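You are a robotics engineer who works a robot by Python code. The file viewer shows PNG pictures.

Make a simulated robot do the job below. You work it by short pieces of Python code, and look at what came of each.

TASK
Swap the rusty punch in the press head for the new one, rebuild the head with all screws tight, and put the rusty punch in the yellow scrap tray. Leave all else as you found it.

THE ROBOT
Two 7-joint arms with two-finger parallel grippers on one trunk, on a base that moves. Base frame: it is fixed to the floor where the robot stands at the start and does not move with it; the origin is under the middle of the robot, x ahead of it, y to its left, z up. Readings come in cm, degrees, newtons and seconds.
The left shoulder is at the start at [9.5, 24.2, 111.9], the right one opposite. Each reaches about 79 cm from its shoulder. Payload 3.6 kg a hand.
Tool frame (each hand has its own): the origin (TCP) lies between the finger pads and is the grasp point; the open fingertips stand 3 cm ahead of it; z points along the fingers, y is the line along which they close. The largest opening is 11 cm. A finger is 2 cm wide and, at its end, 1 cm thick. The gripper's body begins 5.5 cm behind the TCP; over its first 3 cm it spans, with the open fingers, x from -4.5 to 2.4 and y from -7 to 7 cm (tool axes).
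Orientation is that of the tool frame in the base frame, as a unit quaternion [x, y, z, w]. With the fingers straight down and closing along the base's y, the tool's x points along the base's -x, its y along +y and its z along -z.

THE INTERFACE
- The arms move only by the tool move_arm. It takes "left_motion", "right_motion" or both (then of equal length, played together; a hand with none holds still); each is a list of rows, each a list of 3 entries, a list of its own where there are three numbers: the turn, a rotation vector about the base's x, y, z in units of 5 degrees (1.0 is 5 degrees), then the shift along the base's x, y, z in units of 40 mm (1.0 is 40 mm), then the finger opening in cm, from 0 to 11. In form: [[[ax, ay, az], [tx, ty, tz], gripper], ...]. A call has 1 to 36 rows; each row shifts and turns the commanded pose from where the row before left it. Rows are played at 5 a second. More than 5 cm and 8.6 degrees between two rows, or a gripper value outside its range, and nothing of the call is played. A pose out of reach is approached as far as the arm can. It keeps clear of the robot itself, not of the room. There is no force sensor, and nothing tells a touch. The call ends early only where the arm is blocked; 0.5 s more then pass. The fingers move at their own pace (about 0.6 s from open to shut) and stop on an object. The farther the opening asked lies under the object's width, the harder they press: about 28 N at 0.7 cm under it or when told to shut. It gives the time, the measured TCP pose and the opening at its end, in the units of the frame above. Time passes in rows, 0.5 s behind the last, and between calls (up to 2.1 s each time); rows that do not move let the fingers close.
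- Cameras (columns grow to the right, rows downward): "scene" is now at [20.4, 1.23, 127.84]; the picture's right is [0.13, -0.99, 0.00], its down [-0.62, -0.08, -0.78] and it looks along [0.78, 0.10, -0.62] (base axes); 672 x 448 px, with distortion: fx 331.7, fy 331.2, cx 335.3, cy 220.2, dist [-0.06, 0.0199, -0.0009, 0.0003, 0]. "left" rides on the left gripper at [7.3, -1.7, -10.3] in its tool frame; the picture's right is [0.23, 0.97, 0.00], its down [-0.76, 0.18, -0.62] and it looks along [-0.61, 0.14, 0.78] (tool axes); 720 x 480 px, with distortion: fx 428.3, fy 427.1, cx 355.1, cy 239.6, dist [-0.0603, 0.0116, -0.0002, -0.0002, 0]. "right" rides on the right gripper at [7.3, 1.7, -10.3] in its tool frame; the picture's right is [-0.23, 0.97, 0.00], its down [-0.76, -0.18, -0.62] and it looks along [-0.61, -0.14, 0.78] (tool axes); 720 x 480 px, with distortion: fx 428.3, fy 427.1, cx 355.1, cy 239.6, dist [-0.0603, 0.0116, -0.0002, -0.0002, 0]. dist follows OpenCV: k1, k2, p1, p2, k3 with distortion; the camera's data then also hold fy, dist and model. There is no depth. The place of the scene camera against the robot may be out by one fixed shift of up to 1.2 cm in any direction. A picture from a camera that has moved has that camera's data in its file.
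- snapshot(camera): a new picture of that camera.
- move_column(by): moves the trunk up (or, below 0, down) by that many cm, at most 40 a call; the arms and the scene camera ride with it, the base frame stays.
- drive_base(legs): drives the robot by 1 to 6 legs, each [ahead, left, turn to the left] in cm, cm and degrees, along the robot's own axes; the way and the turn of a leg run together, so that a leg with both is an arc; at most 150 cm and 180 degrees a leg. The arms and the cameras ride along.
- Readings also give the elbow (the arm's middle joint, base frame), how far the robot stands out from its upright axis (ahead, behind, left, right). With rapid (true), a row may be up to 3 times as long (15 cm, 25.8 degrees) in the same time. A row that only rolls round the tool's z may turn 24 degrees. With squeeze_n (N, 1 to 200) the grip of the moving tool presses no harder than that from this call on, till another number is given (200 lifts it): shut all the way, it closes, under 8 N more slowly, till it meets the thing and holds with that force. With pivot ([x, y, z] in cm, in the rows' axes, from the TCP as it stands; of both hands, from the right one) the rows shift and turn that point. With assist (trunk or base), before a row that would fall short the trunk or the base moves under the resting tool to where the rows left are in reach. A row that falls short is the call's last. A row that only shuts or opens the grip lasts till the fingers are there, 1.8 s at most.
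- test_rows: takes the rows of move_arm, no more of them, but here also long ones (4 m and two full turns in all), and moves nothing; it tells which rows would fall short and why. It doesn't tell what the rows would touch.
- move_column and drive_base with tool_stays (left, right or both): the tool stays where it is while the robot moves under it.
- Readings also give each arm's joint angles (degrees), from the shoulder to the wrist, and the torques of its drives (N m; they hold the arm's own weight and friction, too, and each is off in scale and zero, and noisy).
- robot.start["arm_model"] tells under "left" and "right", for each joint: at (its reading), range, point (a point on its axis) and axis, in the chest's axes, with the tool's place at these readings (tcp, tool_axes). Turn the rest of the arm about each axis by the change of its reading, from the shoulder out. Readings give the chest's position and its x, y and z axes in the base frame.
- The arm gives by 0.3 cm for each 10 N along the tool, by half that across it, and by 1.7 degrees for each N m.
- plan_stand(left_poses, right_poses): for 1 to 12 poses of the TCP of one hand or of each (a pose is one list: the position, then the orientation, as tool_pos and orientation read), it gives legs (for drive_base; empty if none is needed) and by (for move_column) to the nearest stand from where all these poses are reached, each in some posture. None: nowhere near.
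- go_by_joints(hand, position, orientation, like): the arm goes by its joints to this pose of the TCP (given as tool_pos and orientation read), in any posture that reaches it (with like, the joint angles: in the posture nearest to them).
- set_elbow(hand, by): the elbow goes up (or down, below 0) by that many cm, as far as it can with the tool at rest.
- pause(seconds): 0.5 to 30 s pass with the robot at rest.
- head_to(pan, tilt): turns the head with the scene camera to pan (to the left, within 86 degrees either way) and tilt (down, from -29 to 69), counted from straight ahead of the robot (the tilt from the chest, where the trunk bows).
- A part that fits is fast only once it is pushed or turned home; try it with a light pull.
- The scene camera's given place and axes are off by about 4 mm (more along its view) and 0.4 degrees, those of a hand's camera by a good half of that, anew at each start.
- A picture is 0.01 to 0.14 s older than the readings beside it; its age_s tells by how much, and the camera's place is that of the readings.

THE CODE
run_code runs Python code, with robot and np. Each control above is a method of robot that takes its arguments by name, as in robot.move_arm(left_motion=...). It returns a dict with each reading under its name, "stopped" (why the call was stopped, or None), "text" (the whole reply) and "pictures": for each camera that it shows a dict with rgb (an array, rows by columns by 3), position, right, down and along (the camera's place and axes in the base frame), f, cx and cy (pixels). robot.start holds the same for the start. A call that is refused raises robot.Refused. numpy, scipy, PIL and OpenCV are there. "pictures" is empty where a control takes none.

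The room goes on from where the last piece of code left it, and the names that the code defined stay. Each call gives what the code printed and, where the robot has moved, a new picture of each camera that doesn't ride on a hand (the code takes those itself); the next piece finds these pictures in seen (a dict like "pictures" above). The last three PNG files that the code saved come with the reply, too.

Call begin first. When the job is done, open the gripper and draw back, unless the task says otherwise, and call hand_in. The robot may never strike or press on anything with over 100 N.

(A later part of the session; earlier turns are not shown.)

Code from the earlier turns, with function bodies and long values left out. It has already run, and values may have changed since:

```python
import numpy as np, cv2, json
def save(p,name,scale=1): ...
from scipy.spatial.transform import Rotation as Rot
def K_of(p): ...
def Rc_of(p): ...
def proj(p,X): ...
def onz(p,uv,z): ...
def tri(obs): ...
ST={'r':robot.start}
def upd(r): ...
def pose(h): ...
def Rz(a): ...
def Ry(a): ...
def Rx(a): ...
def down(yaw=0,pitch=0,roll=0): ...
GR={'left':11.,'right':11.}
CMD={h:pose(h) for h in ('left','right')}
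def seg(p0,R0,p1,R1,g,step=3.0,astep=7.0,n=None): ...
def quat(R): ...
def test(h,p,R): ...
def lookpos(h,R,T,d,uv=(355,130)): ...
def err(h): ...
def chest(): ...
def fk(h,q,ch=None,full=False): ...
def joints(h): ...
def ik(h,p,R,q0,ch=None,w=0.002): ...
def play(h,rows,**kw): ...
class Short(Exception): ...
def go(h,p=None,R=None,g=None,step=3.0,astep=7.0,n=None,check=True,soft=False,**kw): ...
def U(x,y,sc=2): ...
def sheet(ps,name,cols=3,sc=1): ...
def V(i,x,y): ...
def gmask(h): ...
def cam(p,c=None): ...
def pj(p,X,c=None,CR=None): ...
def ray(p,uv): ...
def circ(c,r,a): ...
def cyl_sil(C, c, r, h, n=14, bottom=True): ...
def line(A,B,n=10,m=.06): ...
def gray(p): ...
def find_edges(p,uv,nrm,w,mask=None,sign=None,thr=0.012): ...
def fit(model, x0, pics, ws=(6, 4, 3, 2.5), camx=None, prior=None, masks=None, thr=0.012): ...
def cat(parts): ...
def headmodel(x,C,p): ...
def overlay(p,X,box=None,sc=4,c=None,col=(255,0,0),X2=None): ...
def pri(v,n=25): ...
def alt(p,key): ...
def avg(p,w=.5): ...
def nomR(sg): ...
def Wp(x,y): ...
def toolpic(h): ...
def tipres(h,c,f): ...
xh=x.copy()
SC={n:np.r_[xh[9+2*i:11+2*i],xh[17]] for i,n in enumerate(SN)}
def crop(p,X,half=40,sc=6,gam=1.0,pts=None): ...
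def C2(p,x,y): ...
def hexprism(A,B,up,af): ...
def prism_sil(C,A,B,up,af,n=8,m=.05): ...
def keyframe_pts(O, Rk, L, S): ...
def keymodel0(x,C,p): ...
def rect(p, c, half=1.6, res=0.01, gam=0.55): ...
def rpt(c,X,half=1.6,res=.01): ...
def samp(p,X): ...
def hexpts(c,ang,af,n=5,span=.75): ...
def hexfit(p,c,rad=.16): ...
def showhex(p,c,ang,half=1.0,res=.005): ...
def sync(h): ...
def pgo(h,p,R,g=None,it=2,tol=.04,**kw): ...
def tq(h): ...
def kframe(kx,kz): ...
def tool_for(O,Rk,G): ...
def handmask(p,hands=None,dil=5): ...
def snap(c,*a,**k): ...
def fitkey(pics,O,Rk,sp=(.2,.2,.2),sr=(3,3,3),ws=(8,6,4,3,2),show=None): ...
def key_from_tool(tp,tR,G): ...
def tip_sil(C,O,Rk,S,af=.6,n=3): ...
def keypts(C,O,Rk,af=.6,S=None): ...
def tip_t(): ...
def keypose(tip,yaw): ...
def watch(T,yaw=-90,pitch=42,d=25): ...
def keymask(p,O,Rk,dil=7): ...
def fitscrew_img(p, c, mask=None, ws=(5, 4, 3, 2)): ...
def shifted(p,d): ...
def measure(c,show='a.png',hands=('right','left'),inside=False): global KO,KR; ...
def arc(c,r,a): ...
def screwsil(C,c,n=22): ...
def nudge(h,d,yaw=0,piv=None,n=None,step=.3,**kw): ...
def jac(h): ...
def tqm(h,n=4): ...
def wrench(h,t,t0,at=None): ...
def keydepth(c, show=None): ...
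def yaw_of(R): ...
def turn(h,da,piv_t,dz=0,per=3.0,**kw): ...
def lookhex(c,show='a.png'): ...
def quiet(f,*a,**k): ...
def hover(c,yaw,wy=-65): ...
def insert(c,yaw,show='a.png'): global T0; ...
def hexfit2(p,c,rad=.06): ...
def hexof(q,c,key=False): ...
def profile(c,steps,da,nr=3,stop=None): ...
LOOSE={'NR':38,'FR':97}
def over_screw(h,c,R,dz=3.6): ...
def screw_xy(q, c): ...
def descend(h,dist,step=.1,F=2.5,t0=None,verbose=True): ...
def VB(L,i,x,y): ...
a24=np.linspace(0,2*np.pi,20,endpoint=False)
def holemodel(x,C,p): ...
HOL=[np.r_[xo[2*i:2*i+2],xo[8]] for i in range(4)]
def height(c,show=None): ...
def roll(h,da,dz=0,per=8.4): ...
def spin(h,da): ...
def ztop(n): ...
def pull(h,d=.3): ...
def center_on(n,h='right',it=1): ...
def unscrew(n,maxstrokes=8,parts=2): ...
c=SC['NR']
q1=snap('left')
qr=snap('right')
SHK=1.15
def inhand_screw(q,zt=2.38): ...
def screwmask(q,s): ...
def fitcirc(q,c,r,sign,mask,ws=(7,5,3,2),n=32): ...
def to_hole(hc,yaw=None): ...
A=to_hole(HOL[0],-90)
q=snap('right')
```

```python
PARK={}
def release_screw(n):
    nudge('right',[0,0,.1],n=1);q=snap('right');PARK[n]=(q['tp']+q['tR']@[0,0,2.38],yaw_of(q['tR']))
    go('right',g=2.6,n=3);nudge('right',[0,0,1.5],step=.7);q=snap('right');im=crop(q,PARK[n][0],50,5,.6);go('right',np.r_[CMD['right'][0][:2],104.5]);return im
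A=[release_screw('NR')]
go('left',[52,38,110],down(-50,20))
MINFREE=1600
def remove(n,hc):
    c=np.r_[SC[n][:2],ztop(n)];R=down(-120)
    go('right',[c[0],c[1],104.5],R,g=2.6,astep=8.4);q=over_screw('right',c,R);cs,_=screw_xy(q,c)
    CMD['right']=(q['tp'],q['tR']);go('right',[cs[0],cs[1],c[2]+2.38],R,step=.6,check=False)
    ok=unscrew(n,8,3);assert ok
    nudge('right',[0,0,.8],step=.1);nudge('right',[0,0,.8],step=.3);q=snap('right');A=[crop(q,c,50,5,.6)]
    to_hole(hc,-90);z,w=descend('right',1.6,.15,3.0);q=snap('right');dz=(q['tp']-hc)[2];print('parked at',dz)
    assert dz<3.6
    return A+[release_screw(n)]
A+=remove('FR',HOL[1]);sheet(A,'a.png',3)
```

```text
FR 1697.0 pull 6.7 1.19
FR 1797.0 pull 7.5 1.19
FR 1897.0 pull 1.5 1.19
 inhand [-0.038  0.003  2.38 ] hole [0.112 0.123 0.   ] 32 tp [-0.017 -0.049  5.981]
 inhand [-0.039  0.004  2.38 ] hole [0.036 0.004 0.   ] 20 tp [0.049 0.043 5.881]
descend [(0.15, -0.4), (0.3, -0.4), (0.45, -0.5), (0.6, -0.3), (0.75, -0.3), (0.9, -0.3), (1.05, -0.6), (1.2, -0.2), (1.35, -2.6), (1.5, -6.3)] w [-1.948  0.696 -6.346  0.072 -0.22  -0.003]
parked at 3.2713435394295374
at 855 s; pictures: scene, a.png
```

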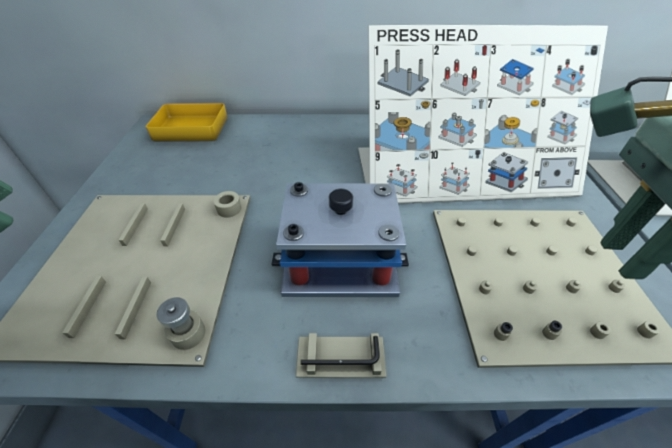

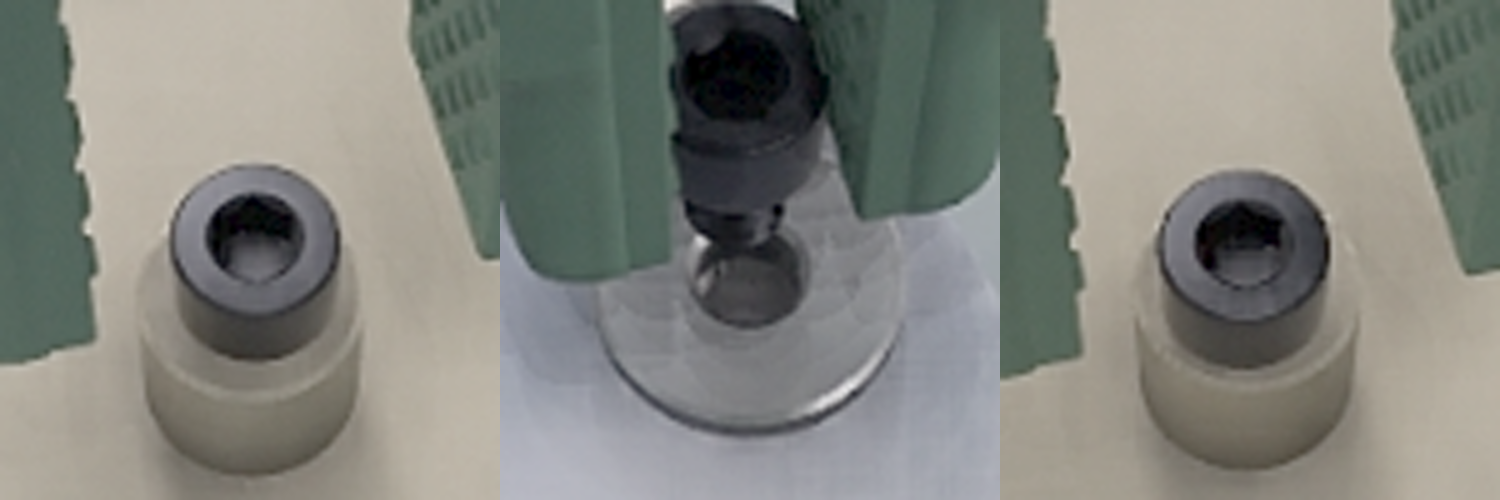

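```python
A=remove('NL',HOL[2]);sheet(A,'a.png',2)
```

```text
NL 1627.0 pull 6.9 1.16
NL 1727.0 pull 8.9 1.14
NL 1827.0 pull 1.6 1.14
 inhand [-0.015  0.026  2.38 ] hole [0.021 0.089 0.   ] 31 tp [-0.149 -0.07   6.034]
 inhand [-0.015  0.026  2.38 ] hole [-0.012 -0.079  0.   ] 20 tp [-0.047 -0.019  5.952]
descend [(0.15, -0.3), (0.3, -0.4), (0.45, -0.3), (0.6, -0.1), (0.75, -0.1), (0.9, -0.2), (1.05, -0.0), (1.2, -3.7)] w [-2.598 -0.57  -3.723  0.165 -0.324  0.002]
parked at 3.3818047717709305
at 977 s; pictures: scene, a.png
```

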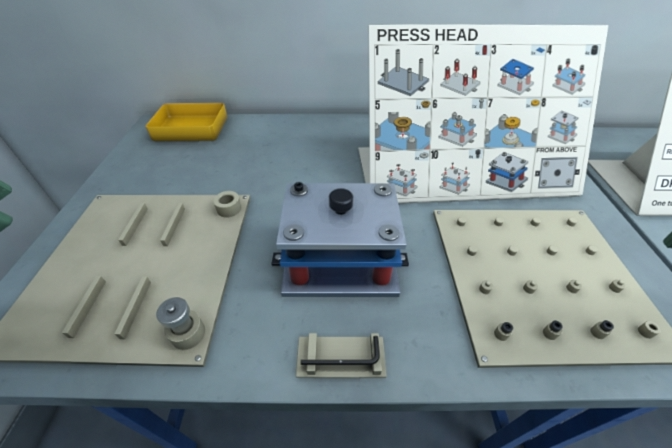

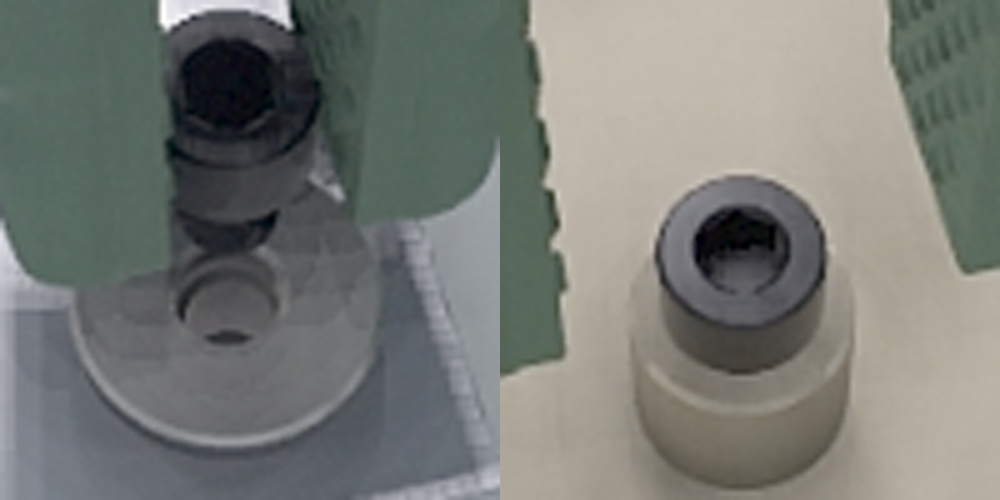

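```python
assert 'NL' in PARK
A=remove('FL',HOL[3]);sheet(A,'a.png',2);print(PARK,LOOSE)
```

```text
FL 1697.0 pull 7.5 1.14
FL 1797.0 pull 6.5 1.14
FL 1897.0 pull 1.7 1.14
 inhand [-0.018 -0.002  2.38 ] hole [-0.027  0.045  0.   ] 22 tp [-0.01   0.106  6.027]
 inhand [-0.018 -0.002  2.38 ] hole [0.051 0.092 0.   ] 22 tp [0.103 0.03  5.732]
descend [(0.15, -0.9), (0.3, 0.0), (0.45, -0.2), (0.6, -0.4), (0.75, -0.4), (0.9, -0.8), (1.05, -1.8), (1.2, -0.0), (1.35, -4.1)] w [-0.466  0.14  -4.084  0.139 -0.322  0.003]
parked at 3.1849862984153816
{'NR': (array([ 54.658, -13.967,  88.282]), np.float64(-89.82852586262388)), 'FR': (array([ 55.148, -20.456,  88.155]), np.float64(-90.16303859187272)), 'NL': (array([ 55.442, -27.163,  88.251]), np.float64(-90.2529257781238)), 'FL': (array([ 55.847, -33.664,  88.07 ]), np.float64(-90.06750186432815))} {'NR': 1797.0, 'FR': 1897.0, 'FL': 1897.0, 'NL': 1827.0}
at 1106 s; pictures: scene, a.png
```

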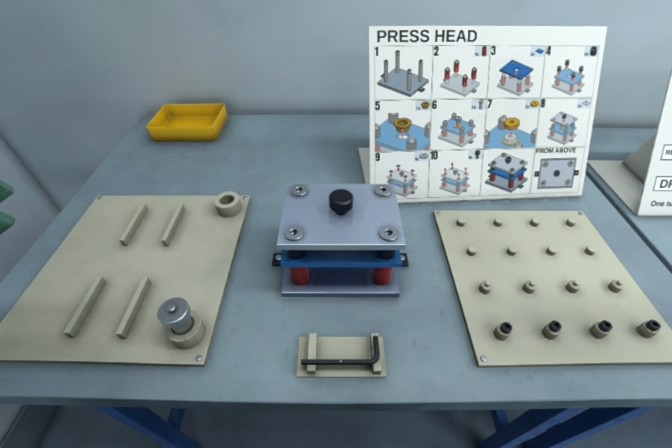

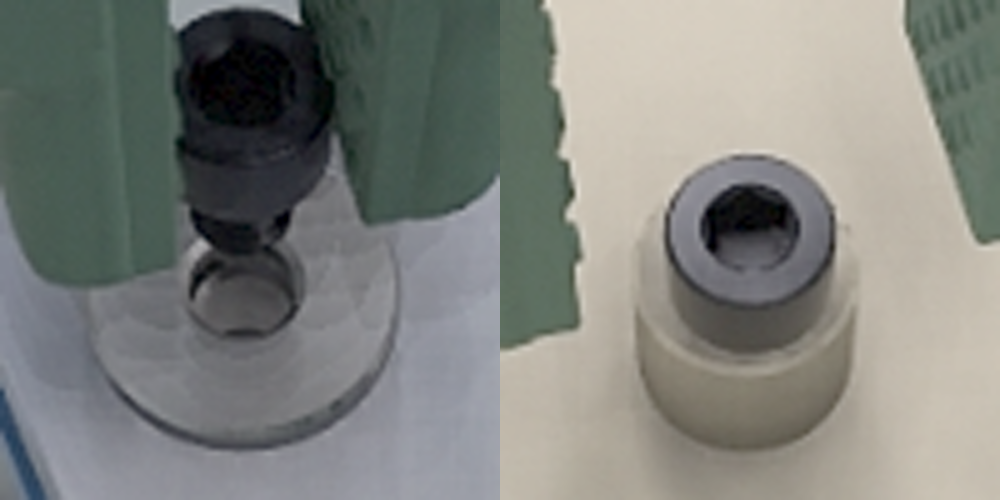

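```python
go('right',[52,-24,110],down(-90))
LV=[]
for yaw,T,d in [(0,[54,27,90],24),(-90,[54,27,90],24),(-180,[55,29,90],24),(-180,[73,32,88],27),(-90,[73,32,88],27),(0,[73,34,88],27)]:
    R=down(yaw);p=lookpos('left',R,T,d,(355,110));p[2]=max(p[2],102)
    go('left',p,R,g=11,astep=8.4);LV.append(sync('left'));print(p)
sheet(LV,'a.png',2)
```

```text
[ 52.713  26.724 102.   ]
[ 53.724  28.287 102.   ]
[ 56.287  29.276 102.   ]
[ 75.366  32.529 102.778]
[ 72.471  34.366 102.778]
[ 70.634  33.471 102.778]
at 1124 s; pictures: scene, a.png
```

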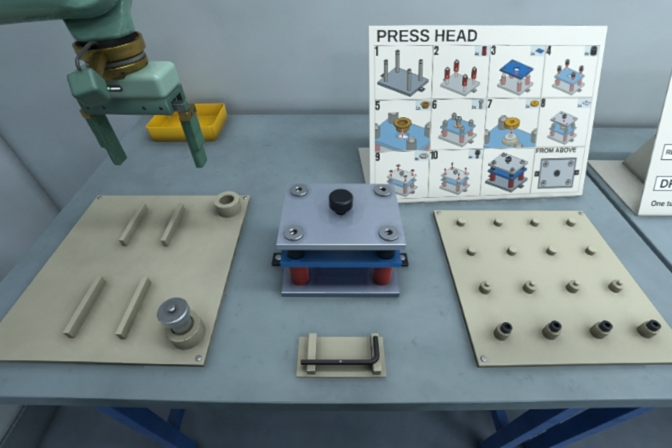

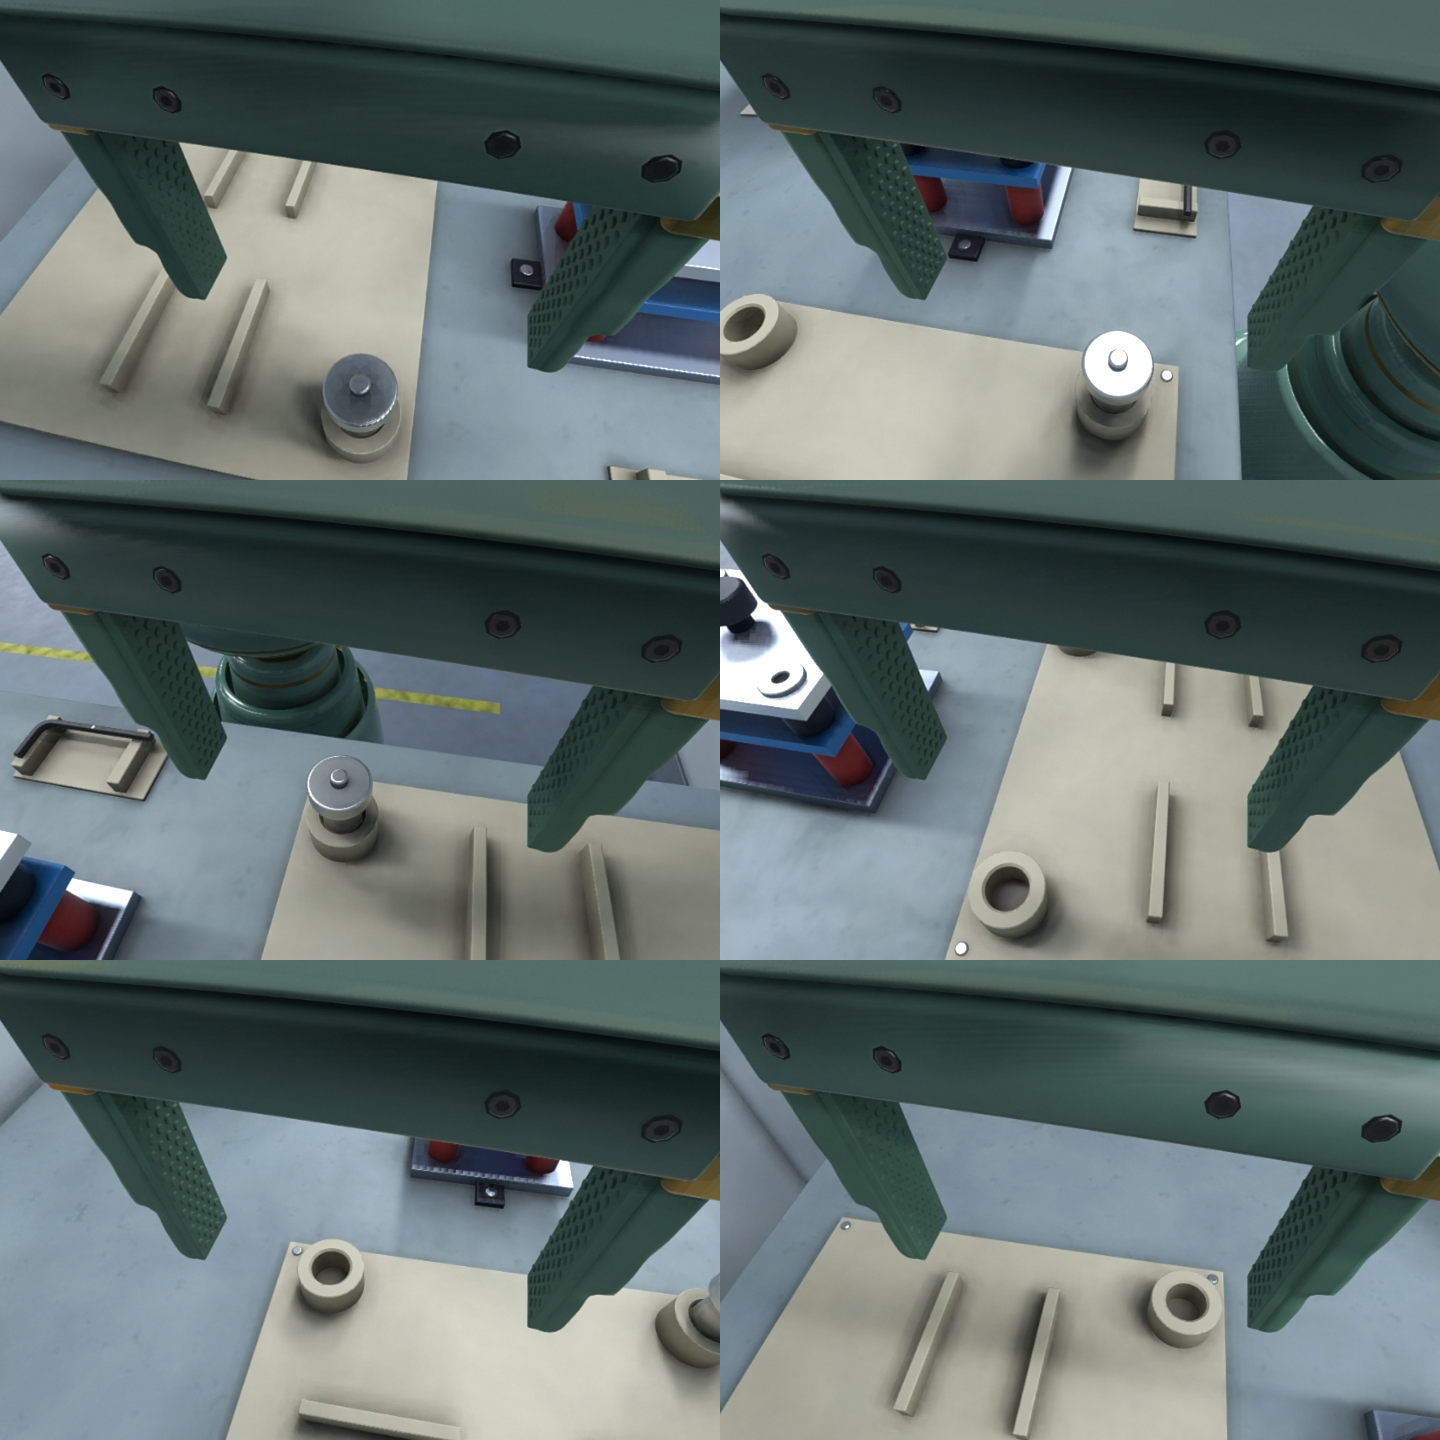

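```python
L={}
for n,o in dict(stub=[(0,359,383),(1,1118,357),(2,339,776)],cup=[(3,1007,887),(4,331,1266),(5,1187,1298)],railFRfar=[(3,1154,917),(4,303,1407),(5,1053,1290)],railFRnear=[(3,1163,783),(5,1020,1432),(0,291,208)],railFLfar=[(3,1278,936),(5,954,1273)],railFLnear=[(5,902,1408),(0,212,196)],railNRfar=[(0,262,282),(3,1167,705)],railNRnear=[(0,215,405),(2,480,828)],railNLnear=[(0,109,383),(2,595,846)]).items():
    L[n],e=tri([VB(LV,*t) for t in o]);print(n,L[n],e)
def cupm(x,C,p): return cat([(arc(x[:3],x[3],a24),1),(arc(x[:3],x[4],a24),0)])
xc,info=fit(cupm,np.r_[L['cup'],1.25,2.15],LV[3:],ws=(5,4,3,2));print(xc,info['med'])
def punchm(x,C,p): return cat([(arc(x[:3],x[3],a24),0)])
xp,info=fit(punchm,np.r_[L['stub']-[0,0,.5],1.7],LV[:3],ws=(5,4,3,2));print(xp,info['med'])
R=down(-40,50);p=lookpos('left',R,xp[:3]-[0,0,2],27,(355,120));print(p)
go('left',[50,36,108],down(-40,30));go('left',p,R);q=sync('left')
sheet([crop(LV[3],xc[:3],70,4,.8,cupm(xc,0,0)[0]),crop(LV[2],xp[:3],70,4,.8,punchm(xp,0,0)[0]),crop(q,xp[:3]-[0,0,2.5],70,4,.8,punchm(xp,0,0)[0])],'a.png',3)
```

```text
stub [52.307 26.934 92.389] [0.029, 0.027, 0.049]
cup [76.291 28.386 88.308] [0.104, 0.147, 0.15]
railFRfar [75.704 36.871 86.885] [0.089, 0.157, 0.082]
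railFRnear [66.939 36.328 86.854] [0.161, 0.097, 0.177]
railFLfar [75.431 43.848 87.025] [0.017, 0.017]
railFLnear [66.663 43.166 86.878] [0.153, 0.153]
railNRfar [59.669 35.913 86.859] [0.117, 0.117]
railNRnear [50.939 35.332 87.046] [0.057, 0.057]
railNLnear [50.589 42.384 86.901] [0.131, 0.131]
[76.307 28.323 88.061  1.28   2.19 ] 0.5418325153361576
[52.313 26.962 91.871  1.693] 0.36022846005931664
[41.928 34.825 97.013]
Traceback (most recent call last):
  File "code72", line 10, in <module>
    go('left',[50,36,108],down(-40,30));go('left',p,R);q=sync('left')
                                        ~~^^^^^^^^^^^^
  File "code8", line 40, in go
    if 'every row is in reach' not in t: raise Short(t)
                                         ^^^^^^^^^^^^^^
Short: left hand would fall short: row 1, 2, 3, 4, 5 (row 1: joint 4 at its end (1 is at the shoulder); short by 0.8 cm and 1.0 degrees; the last pose is in reach with the trunk moved by 15.0 cm; with assist the robot looks for a place from which the rows are in reach)
at 1126 s; pictures: scene
```

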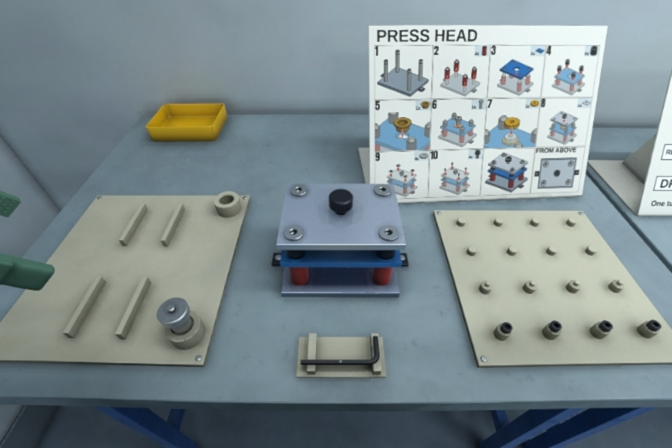

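```python
R=down(-110,42);p=lookpos('left',R,xp[:3]-[0,0,2],26,(355,110));print(p)
go('left',[57,38,108],down(-110,20),astep=8.4);go('left',p,R);q=sync('left');qP=q
sheet([crop(LV[3],xc[:3],70,4,.8,cupm(xc,0,0)[0]),crop(LV[2],xp[:3],70,4,.8,punchm(xp,0,0)[0]),crop(q,xp[:3]-[0,0,2.5],70,4,.8,np.vstack([punchm(xp,0,0)[0]]+[np.r_[xp[:2],z]+(cam(q)[0]-xp[:3])*[1,1,0]/np.linalg.norm((cam(q)[0]-xp[:3])[:2])*1.7 for z in np.arange(88,92,.5)]))],'a.png',3)
```

```text
[55.574 37.223 98.82 ]
at 1132 s; pictures: scene, a.png
```

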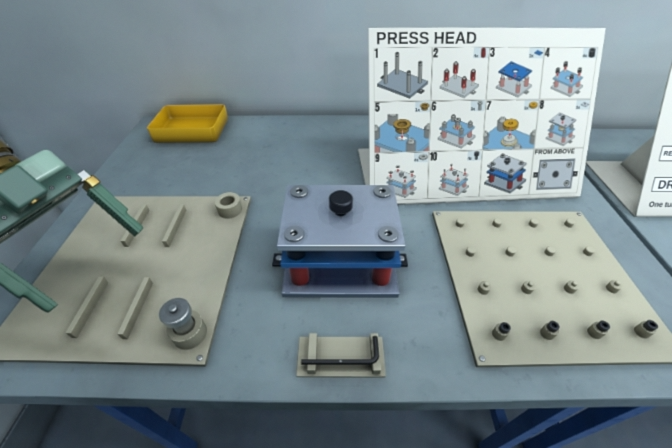

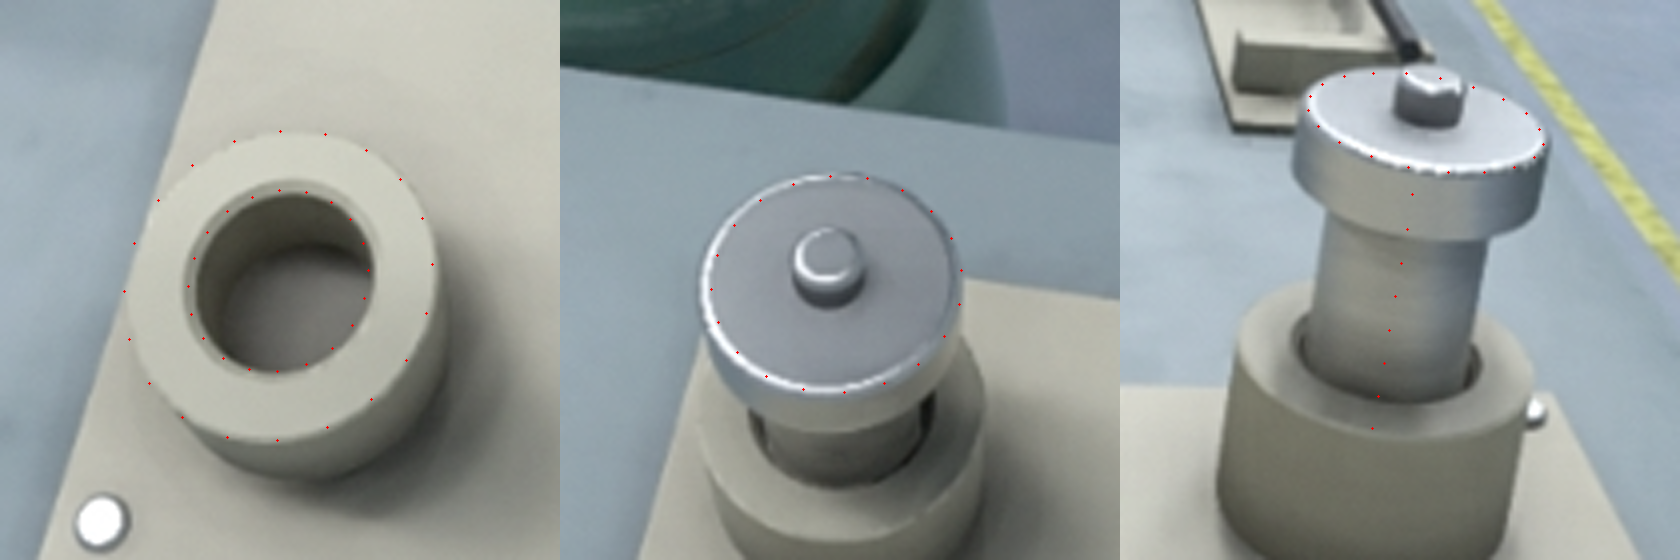

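```python
go('left',[57,36,108],down(-90,10));R=down(3.4)
PC=xh[0:8].reshape(4,2).mean(0);KN=np.r_[xh[20:22],98.37];print(PC,KN)
go('left',[62,20,108],R,astep=8.4,g=5.5);go('left',[KN[0],KN[1],106],R)
def platepts(c,a,z=95.7,n=12):
    Rr=Rz(a);cs=[np.r_[c,z]+Rr@[sx*6,sy*8,0] for sx,sy in ((-1,1),(-1,-1),(1,-1),(1,1))]
    return [(line(cs[i],cs[(i+1)%4],n),0) for i in range(4)]
def knobfit(q,c):
    x,info=fit(lambda x,C,p:cat([(cyl_sil(C,c+[x[0],x[1],0],1.59,1.35,24),1)]),[0,0],[q],ws=(7,5,3,2),masks=[handmask(q)]);return c+[x[0],x[1],0],info
q=pgo('left',np.r_[KN[:2],102.6],R,it=1);k,info=knobfit(q,KN);print(k-KN,q['tp']-KN,info['med'])
sheet([crop(q,KN,120,4,.7,np.vstack([cyl_sil(cam(q)[0],k,1.59,1.35,24)[0],cat(platepts(k[:2],3.35))[0]]))],'a.png',1)
```

```text
[66.449  7.776] [66.436  7.773 98.37 ]
[0.075 0.043 0.   ] [ 0.098 -0.021  4.18 ] 0.16048978803727046
at 1140 s; pictures: scene, a.png
```

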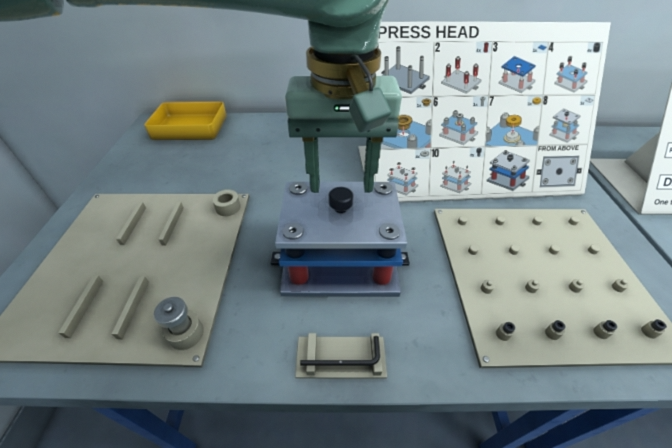

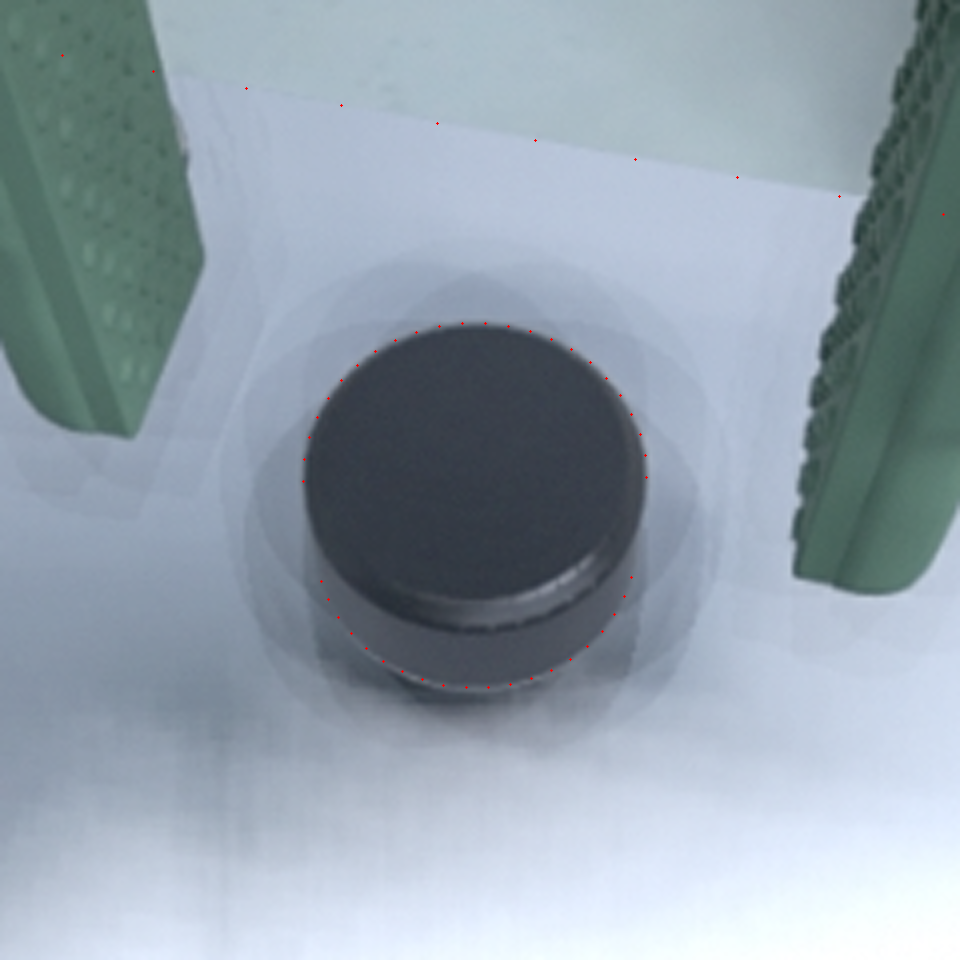

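```python
Rw=down(-285,55);pw=lookpos('right',Rw,[66.4,5,95.3],29,(355,110));print(pw)
go('right',[58,-20,108],down(-190),astep=8.4,g=11);go('right',[60,-18,106],down(-285,10),astep=8.4);go('right',pw,Rw);print(joints('right'))
CMD['left']=(q['tp'],q['tR']);go('left',np.r_[k[:2],99.7],R,g=4.4,step=.8,check=False)
q=snap('left');k,info=knobfit(q,KN);print(k-q['tp']);nudge('left',np.r_[(k-q['tp'])[:2],0],n=1)
T0=tqm('left',3);w0=snap('right')
go('left',g=0,n=1,squeeze_n=200);print(ST['r']['left_width'],wrench('left',tqm('left',2),T0));qg=snap('left');PGRIP=CMD['left']
for i in range(5):
    nudge('left',[0,0,.12],n=2);print(wrench('left',tqm('left',2),T0),pose('left')[0])
w1=snap('right');sheet([w0,w1],'a.png',1,1.6)
```

```text
[ 61.729  -9.688 102.317]
[ 85.7  74.4 -66.9 126.6 -82.5  55.  138.5]
[ 0.056  0.074 -1.346]
3.18 [-0.266 -1.407 -1.33   0.236  0.394 -0.04 ]
[ 1.2   -1.462  1.64   0.141  0.214  0.005] [66.43  7.82 99.68]
[-1.729  0.424  6.665 -0.108 -0.25  -0.063] [66.49  7.72 99.72]
[-1.641  1.2    6.503 -0.066 -0.299  0.046] [66.49  7.78 99.74]
[-1.923  1.006  6.012 -0.196 -0.359 -0.011] [66.62  7.81 99.88]
[-0.919  1.613  5.776 -0.097 -0.069 -0.001] [ 66.44   7.84 100.07]
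at 1163 s; pictures: scene, a.png
```

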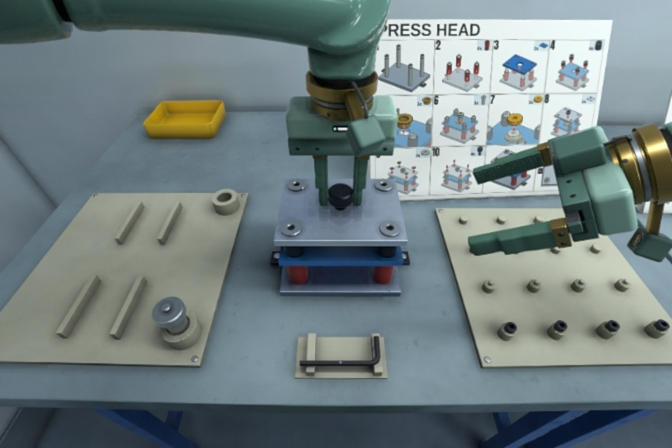

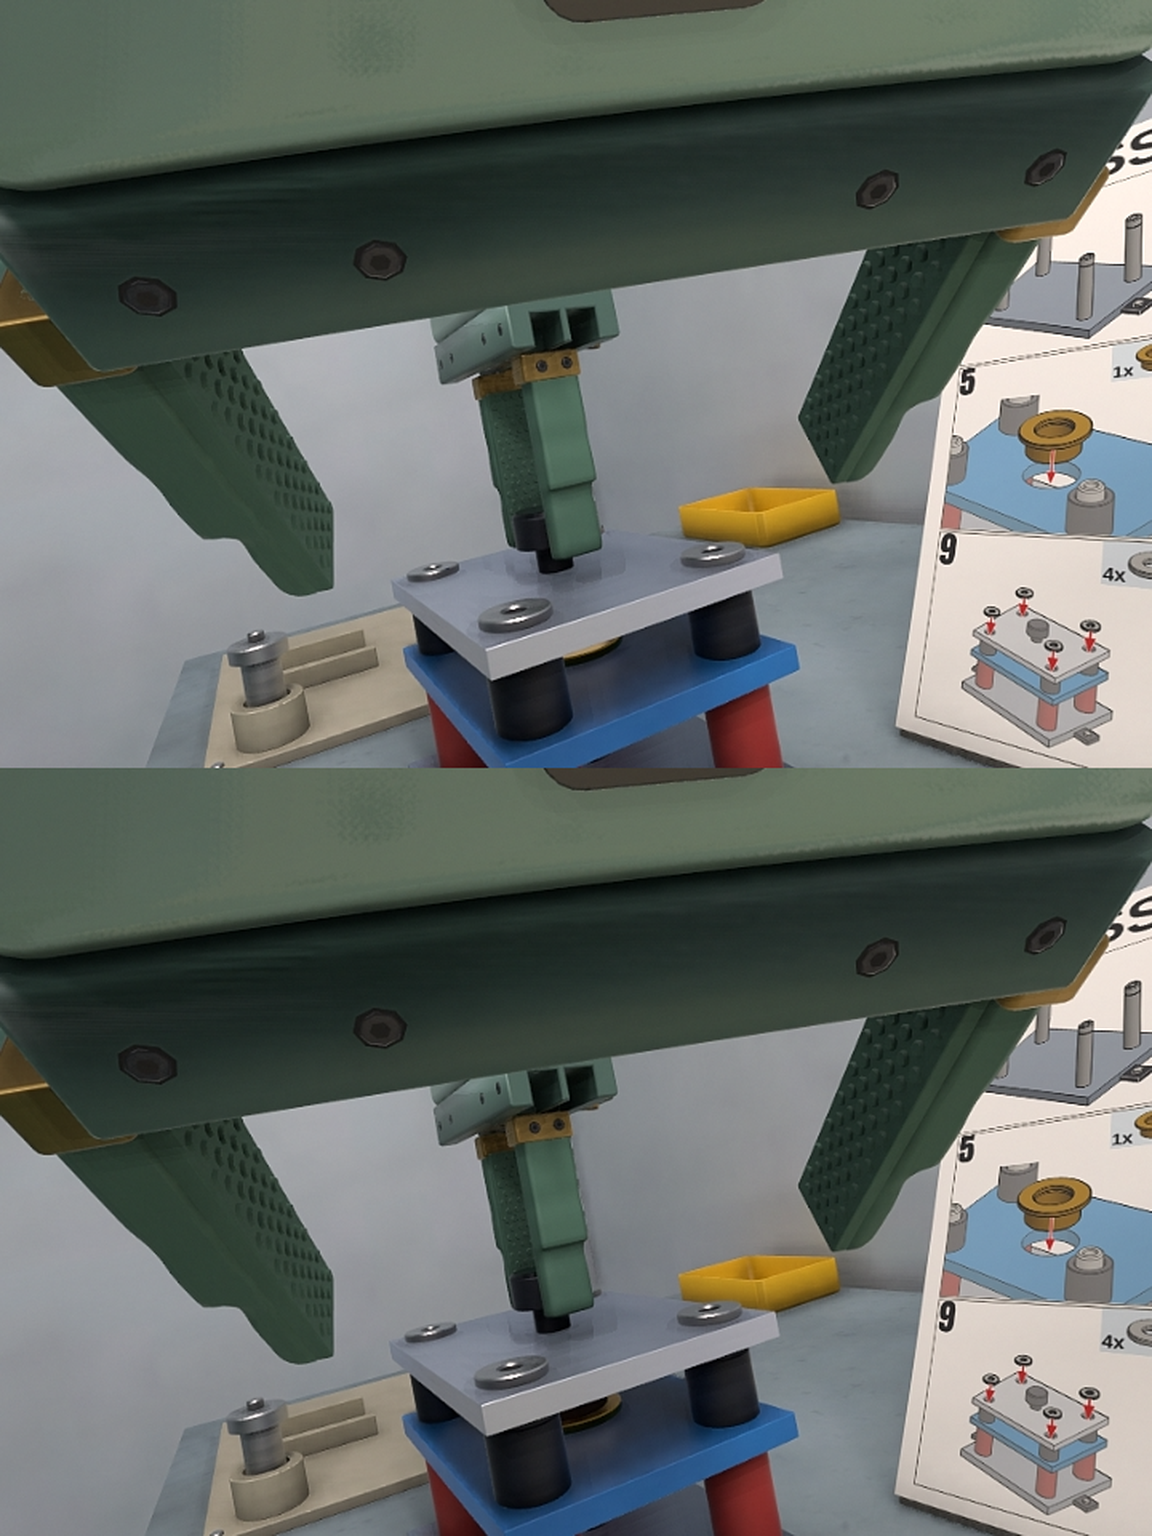

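```python
nudge('left',[0,0,.7],step=.1);print(wrench('left',tqm('left',2),T0));w2=snap('right');qg2=snap('left')
nudge('left',[0,0,2.5],step=.3);print(wrench('left',tqm('left',2),T0));w3=snap('right')
sheet([crop(p,[66.4,6,95],150,3,.8) for p in (w2,w3)],'a.png',2)
```

```text
[ 0.775 -1.478  7.158  0.25   0.155 -0.018]
[-2.884  2.331  5.187 -0.501 -0.591  0.011]
at 1170 s; pictures: scene, a.png
```

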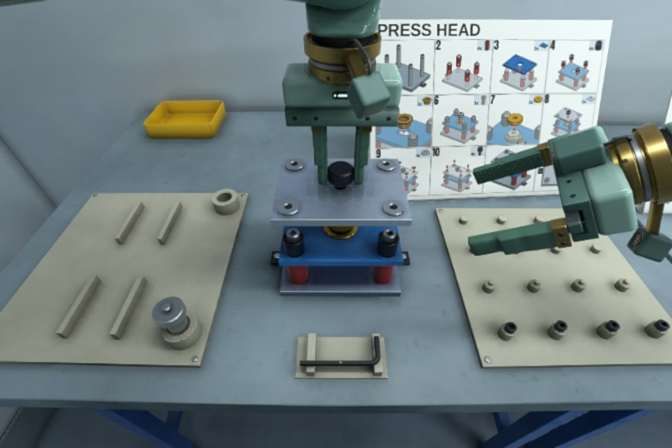

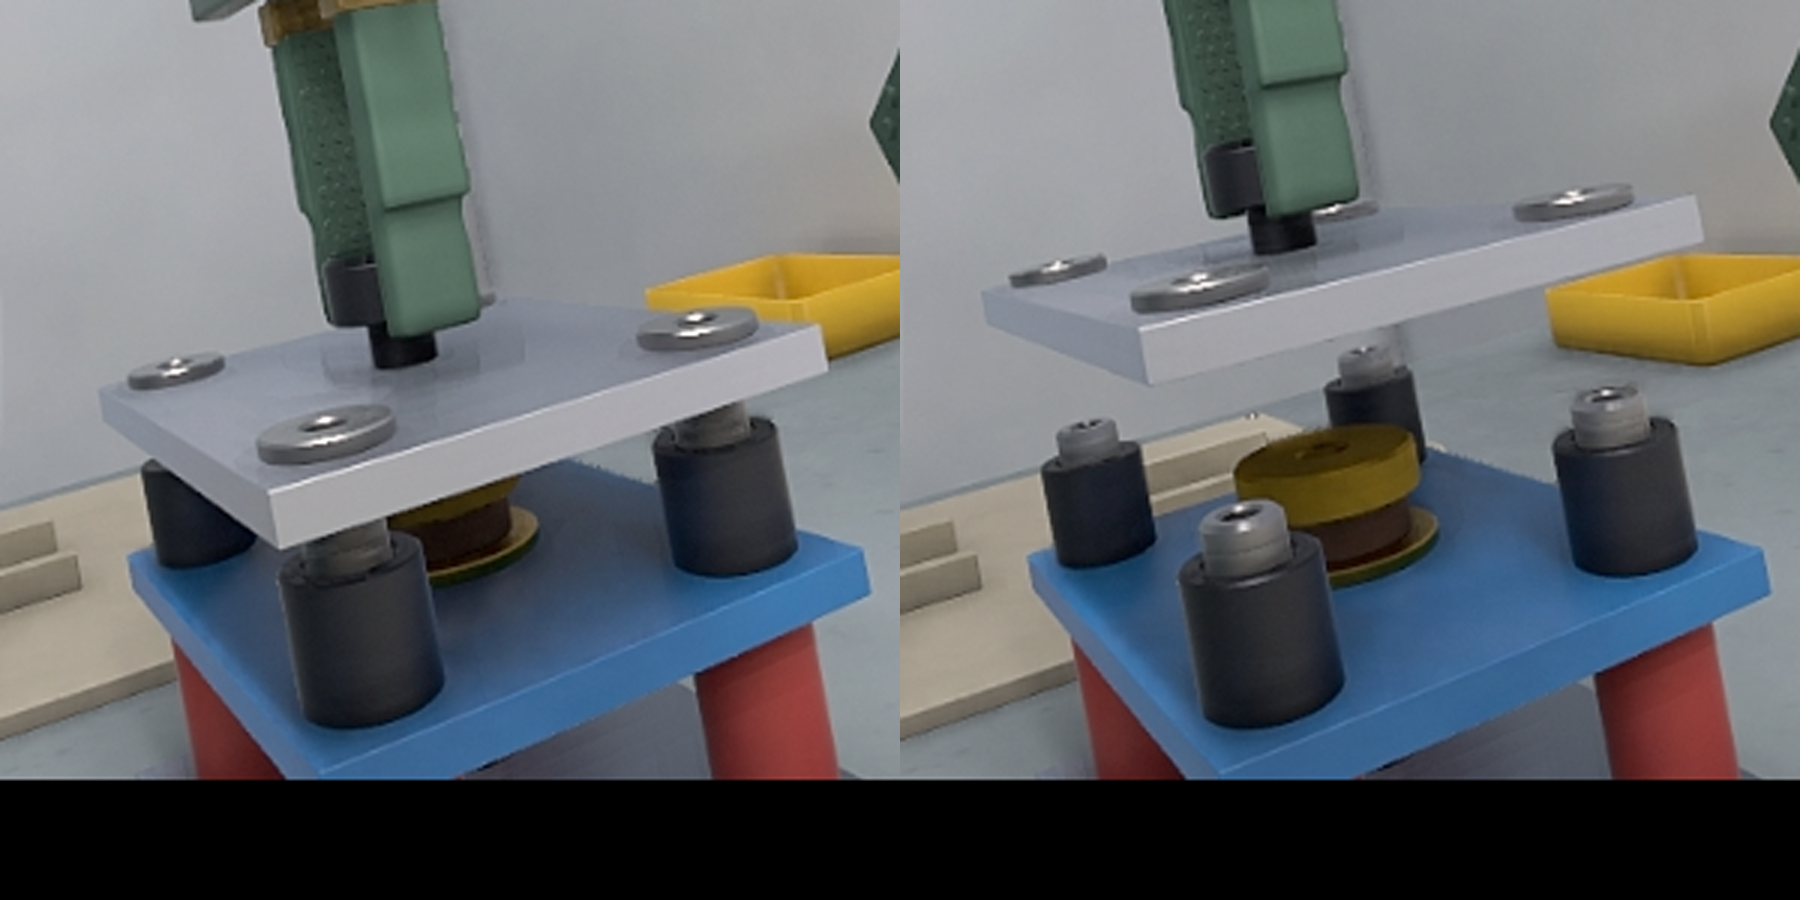

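```python
def smooth(h,p,vmax=1.2,R=None):
    p0,R0=CMD[h];p=np.array(p,float);R=R0 if R is None else R;D=np.linalg.norm(p-p0);rv=Rot.from_matrix(R@R0.T).as_rotvec(degrees=True)
    n=int(max(3,np.ceil(D/vmax*1.57),np.ceil(np.linalg.norm(rv)/5*1.57)));s=np.diff((1-np.cos(np.linspace(0,np.pi,n+1)))/2)
    t=robot.test_rows(**{h+'_motion':seg(p0,R0,p,R,GR[h],n=10)})['text']
    if 'every row is in reach' not in t: raise Short(t)
    r=play(h,[[list(map(float,rv*f/5)),list(map(float,(p-p0)*f/4)),float(GR[h])] for f in s])
    if r['bad']: CMD[h]=pose(h);raise Short(r['text'])
    CMD[h]=(p,R);return r
RAIL=np.array([55.15,39.1,86.9])
smooth('left',[RAIL[0],RAIL[1],103.4],1.5);smooth('left',[RAIL[0],RAIL[1],93.0],1.2);q=snap('left');print(q['tp'])
r=upd(robot.head_to(pan=25,tilt=48))
```

```text
[55.089 38.994 93.164]
at 1183 s; pictures: scene
```

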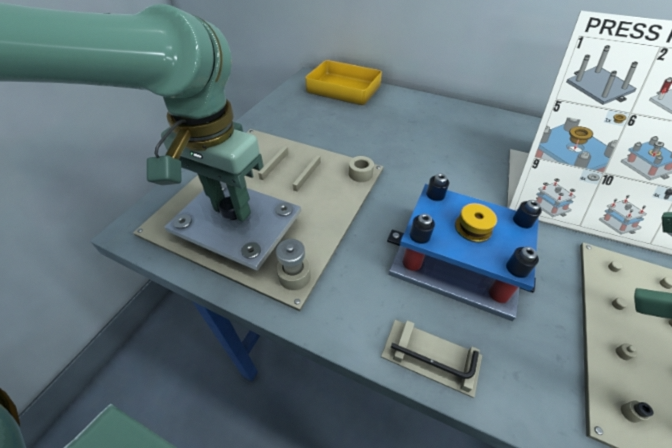

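```python
nudge('left',[0,0,-.8],step=.2);z,w=descend('left',1.3,.1,5.0);q=snap('left');print(q['tp']);PLATEP=(q['tp'].copy(),q['tR'].copy());qpl=q
assert w[2]<-4
go('left',g=4.6,n=4);q1=snap('left');nudge('left',[0,0,4],step=1);go('left',[55,38,104],g=11);q2=sync('left')
sheet([q1,q2],'a.png',2,1.2)
```

```text
descend [(0.1, -2.2), (0.2, -5.8)] w [ 1.968 -1.105 -5.825  0.216  0.461 -0.09 ]
[55.167 39.003 92.346]
at 1193 s; pictures: scene, a.png
```

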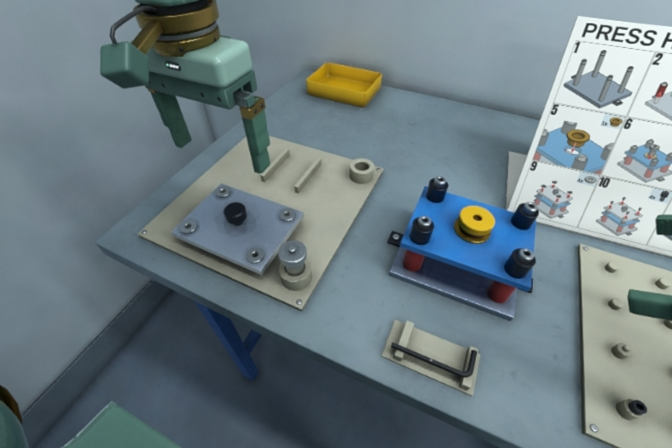

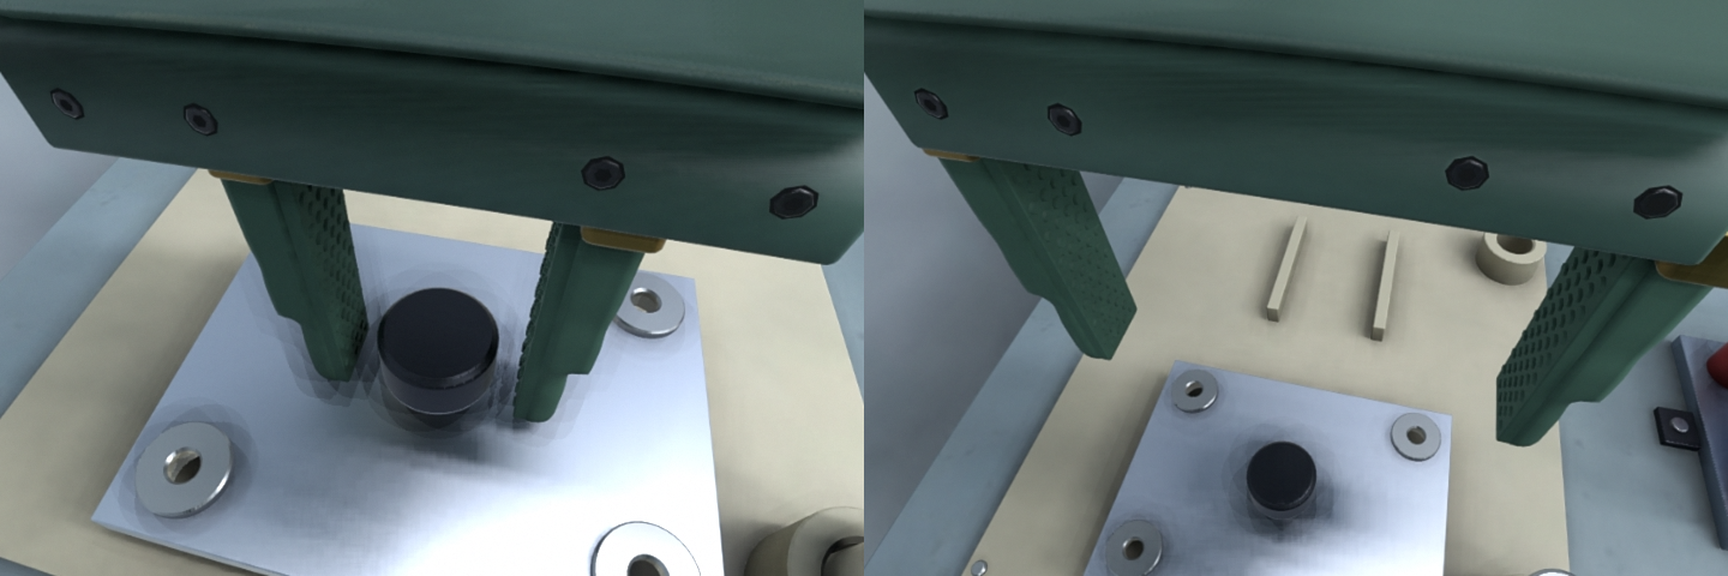

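```python
def platefit(pics,c,a,z,free=(1,1,1,1,0,0),ws=(7,5,3,2),masks=None):
    # x: centre xy, z, yaw, tilt x, tilt y
    def mdl(x,C,p):
        Rr=Rot.from_rotvec([x[4],x[5],0],degrees=True).as_matrix()@Rz(x[3]);cs=[x[:3]+Rr@[sx*6,sy*8,0] for sx,sy in ((-1,1),(-1,-1),(1,-1),(1,1))]
        parts=[(line(cs[i],cs[(i+1)%4],16),0) for i in range(4)]
        return cat(parts+[(cyl_sil(C,x[:3]+Rr@[0,0,2.67],1.59,1.35,20,bottom=False),1)])
    x0=np.r_[c,z,a,0,0];sg=np.array([1,1,1,5,3,3])*np.where(free,1,.002)
    x,info=fit(mdl,x0,pics,ws=ws,prior=lambda x:pri((x-x0)/sg*.4),masks=masks or [handmask(p) for p in pics]);return x,info,mdl
for nm,p in (('grip',qg),('lifted',qg2),('at touch',qpl),('released',q1)):
    x,info,mdl=platefit([p],p['tp'][:2],3.35,p['tp'][2]-4.0,free=(1,1,1,1,1,1));print(nm,x[:3]-p['tp'],x[2],x[3:],round(info['med'],2))
x,info,mdl=platefit([q1,q2],q1['tp'][:2],3.35,88.2);print(x,info['med'])
sheet([qg,qg2,qpl,q1],'a.png',2,1.2)
```

```text
grip [-0.078  0.008 -4.007] 95.67574042341994 [ 2.792 -0.14  -0.173] 0.0
lifted [-0.072 -0.003 -4.005] 96.76486040181386 [ 2.882 -0.033 -0.339] 0.01
at touch [-0.112 -0.007 -3.965] 88.38044530306705 [ 3.577  0.143 -0.309] 0.0
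released [-0.084 -0.043 -3.756] 88.31471990058444 [ 3.57   0.142 -0.282] 0.01
[55.021 38.929 88.296  3.217  0.     0.   ] 0.00764922873730825
at 1193 s; pictures: a.png
```

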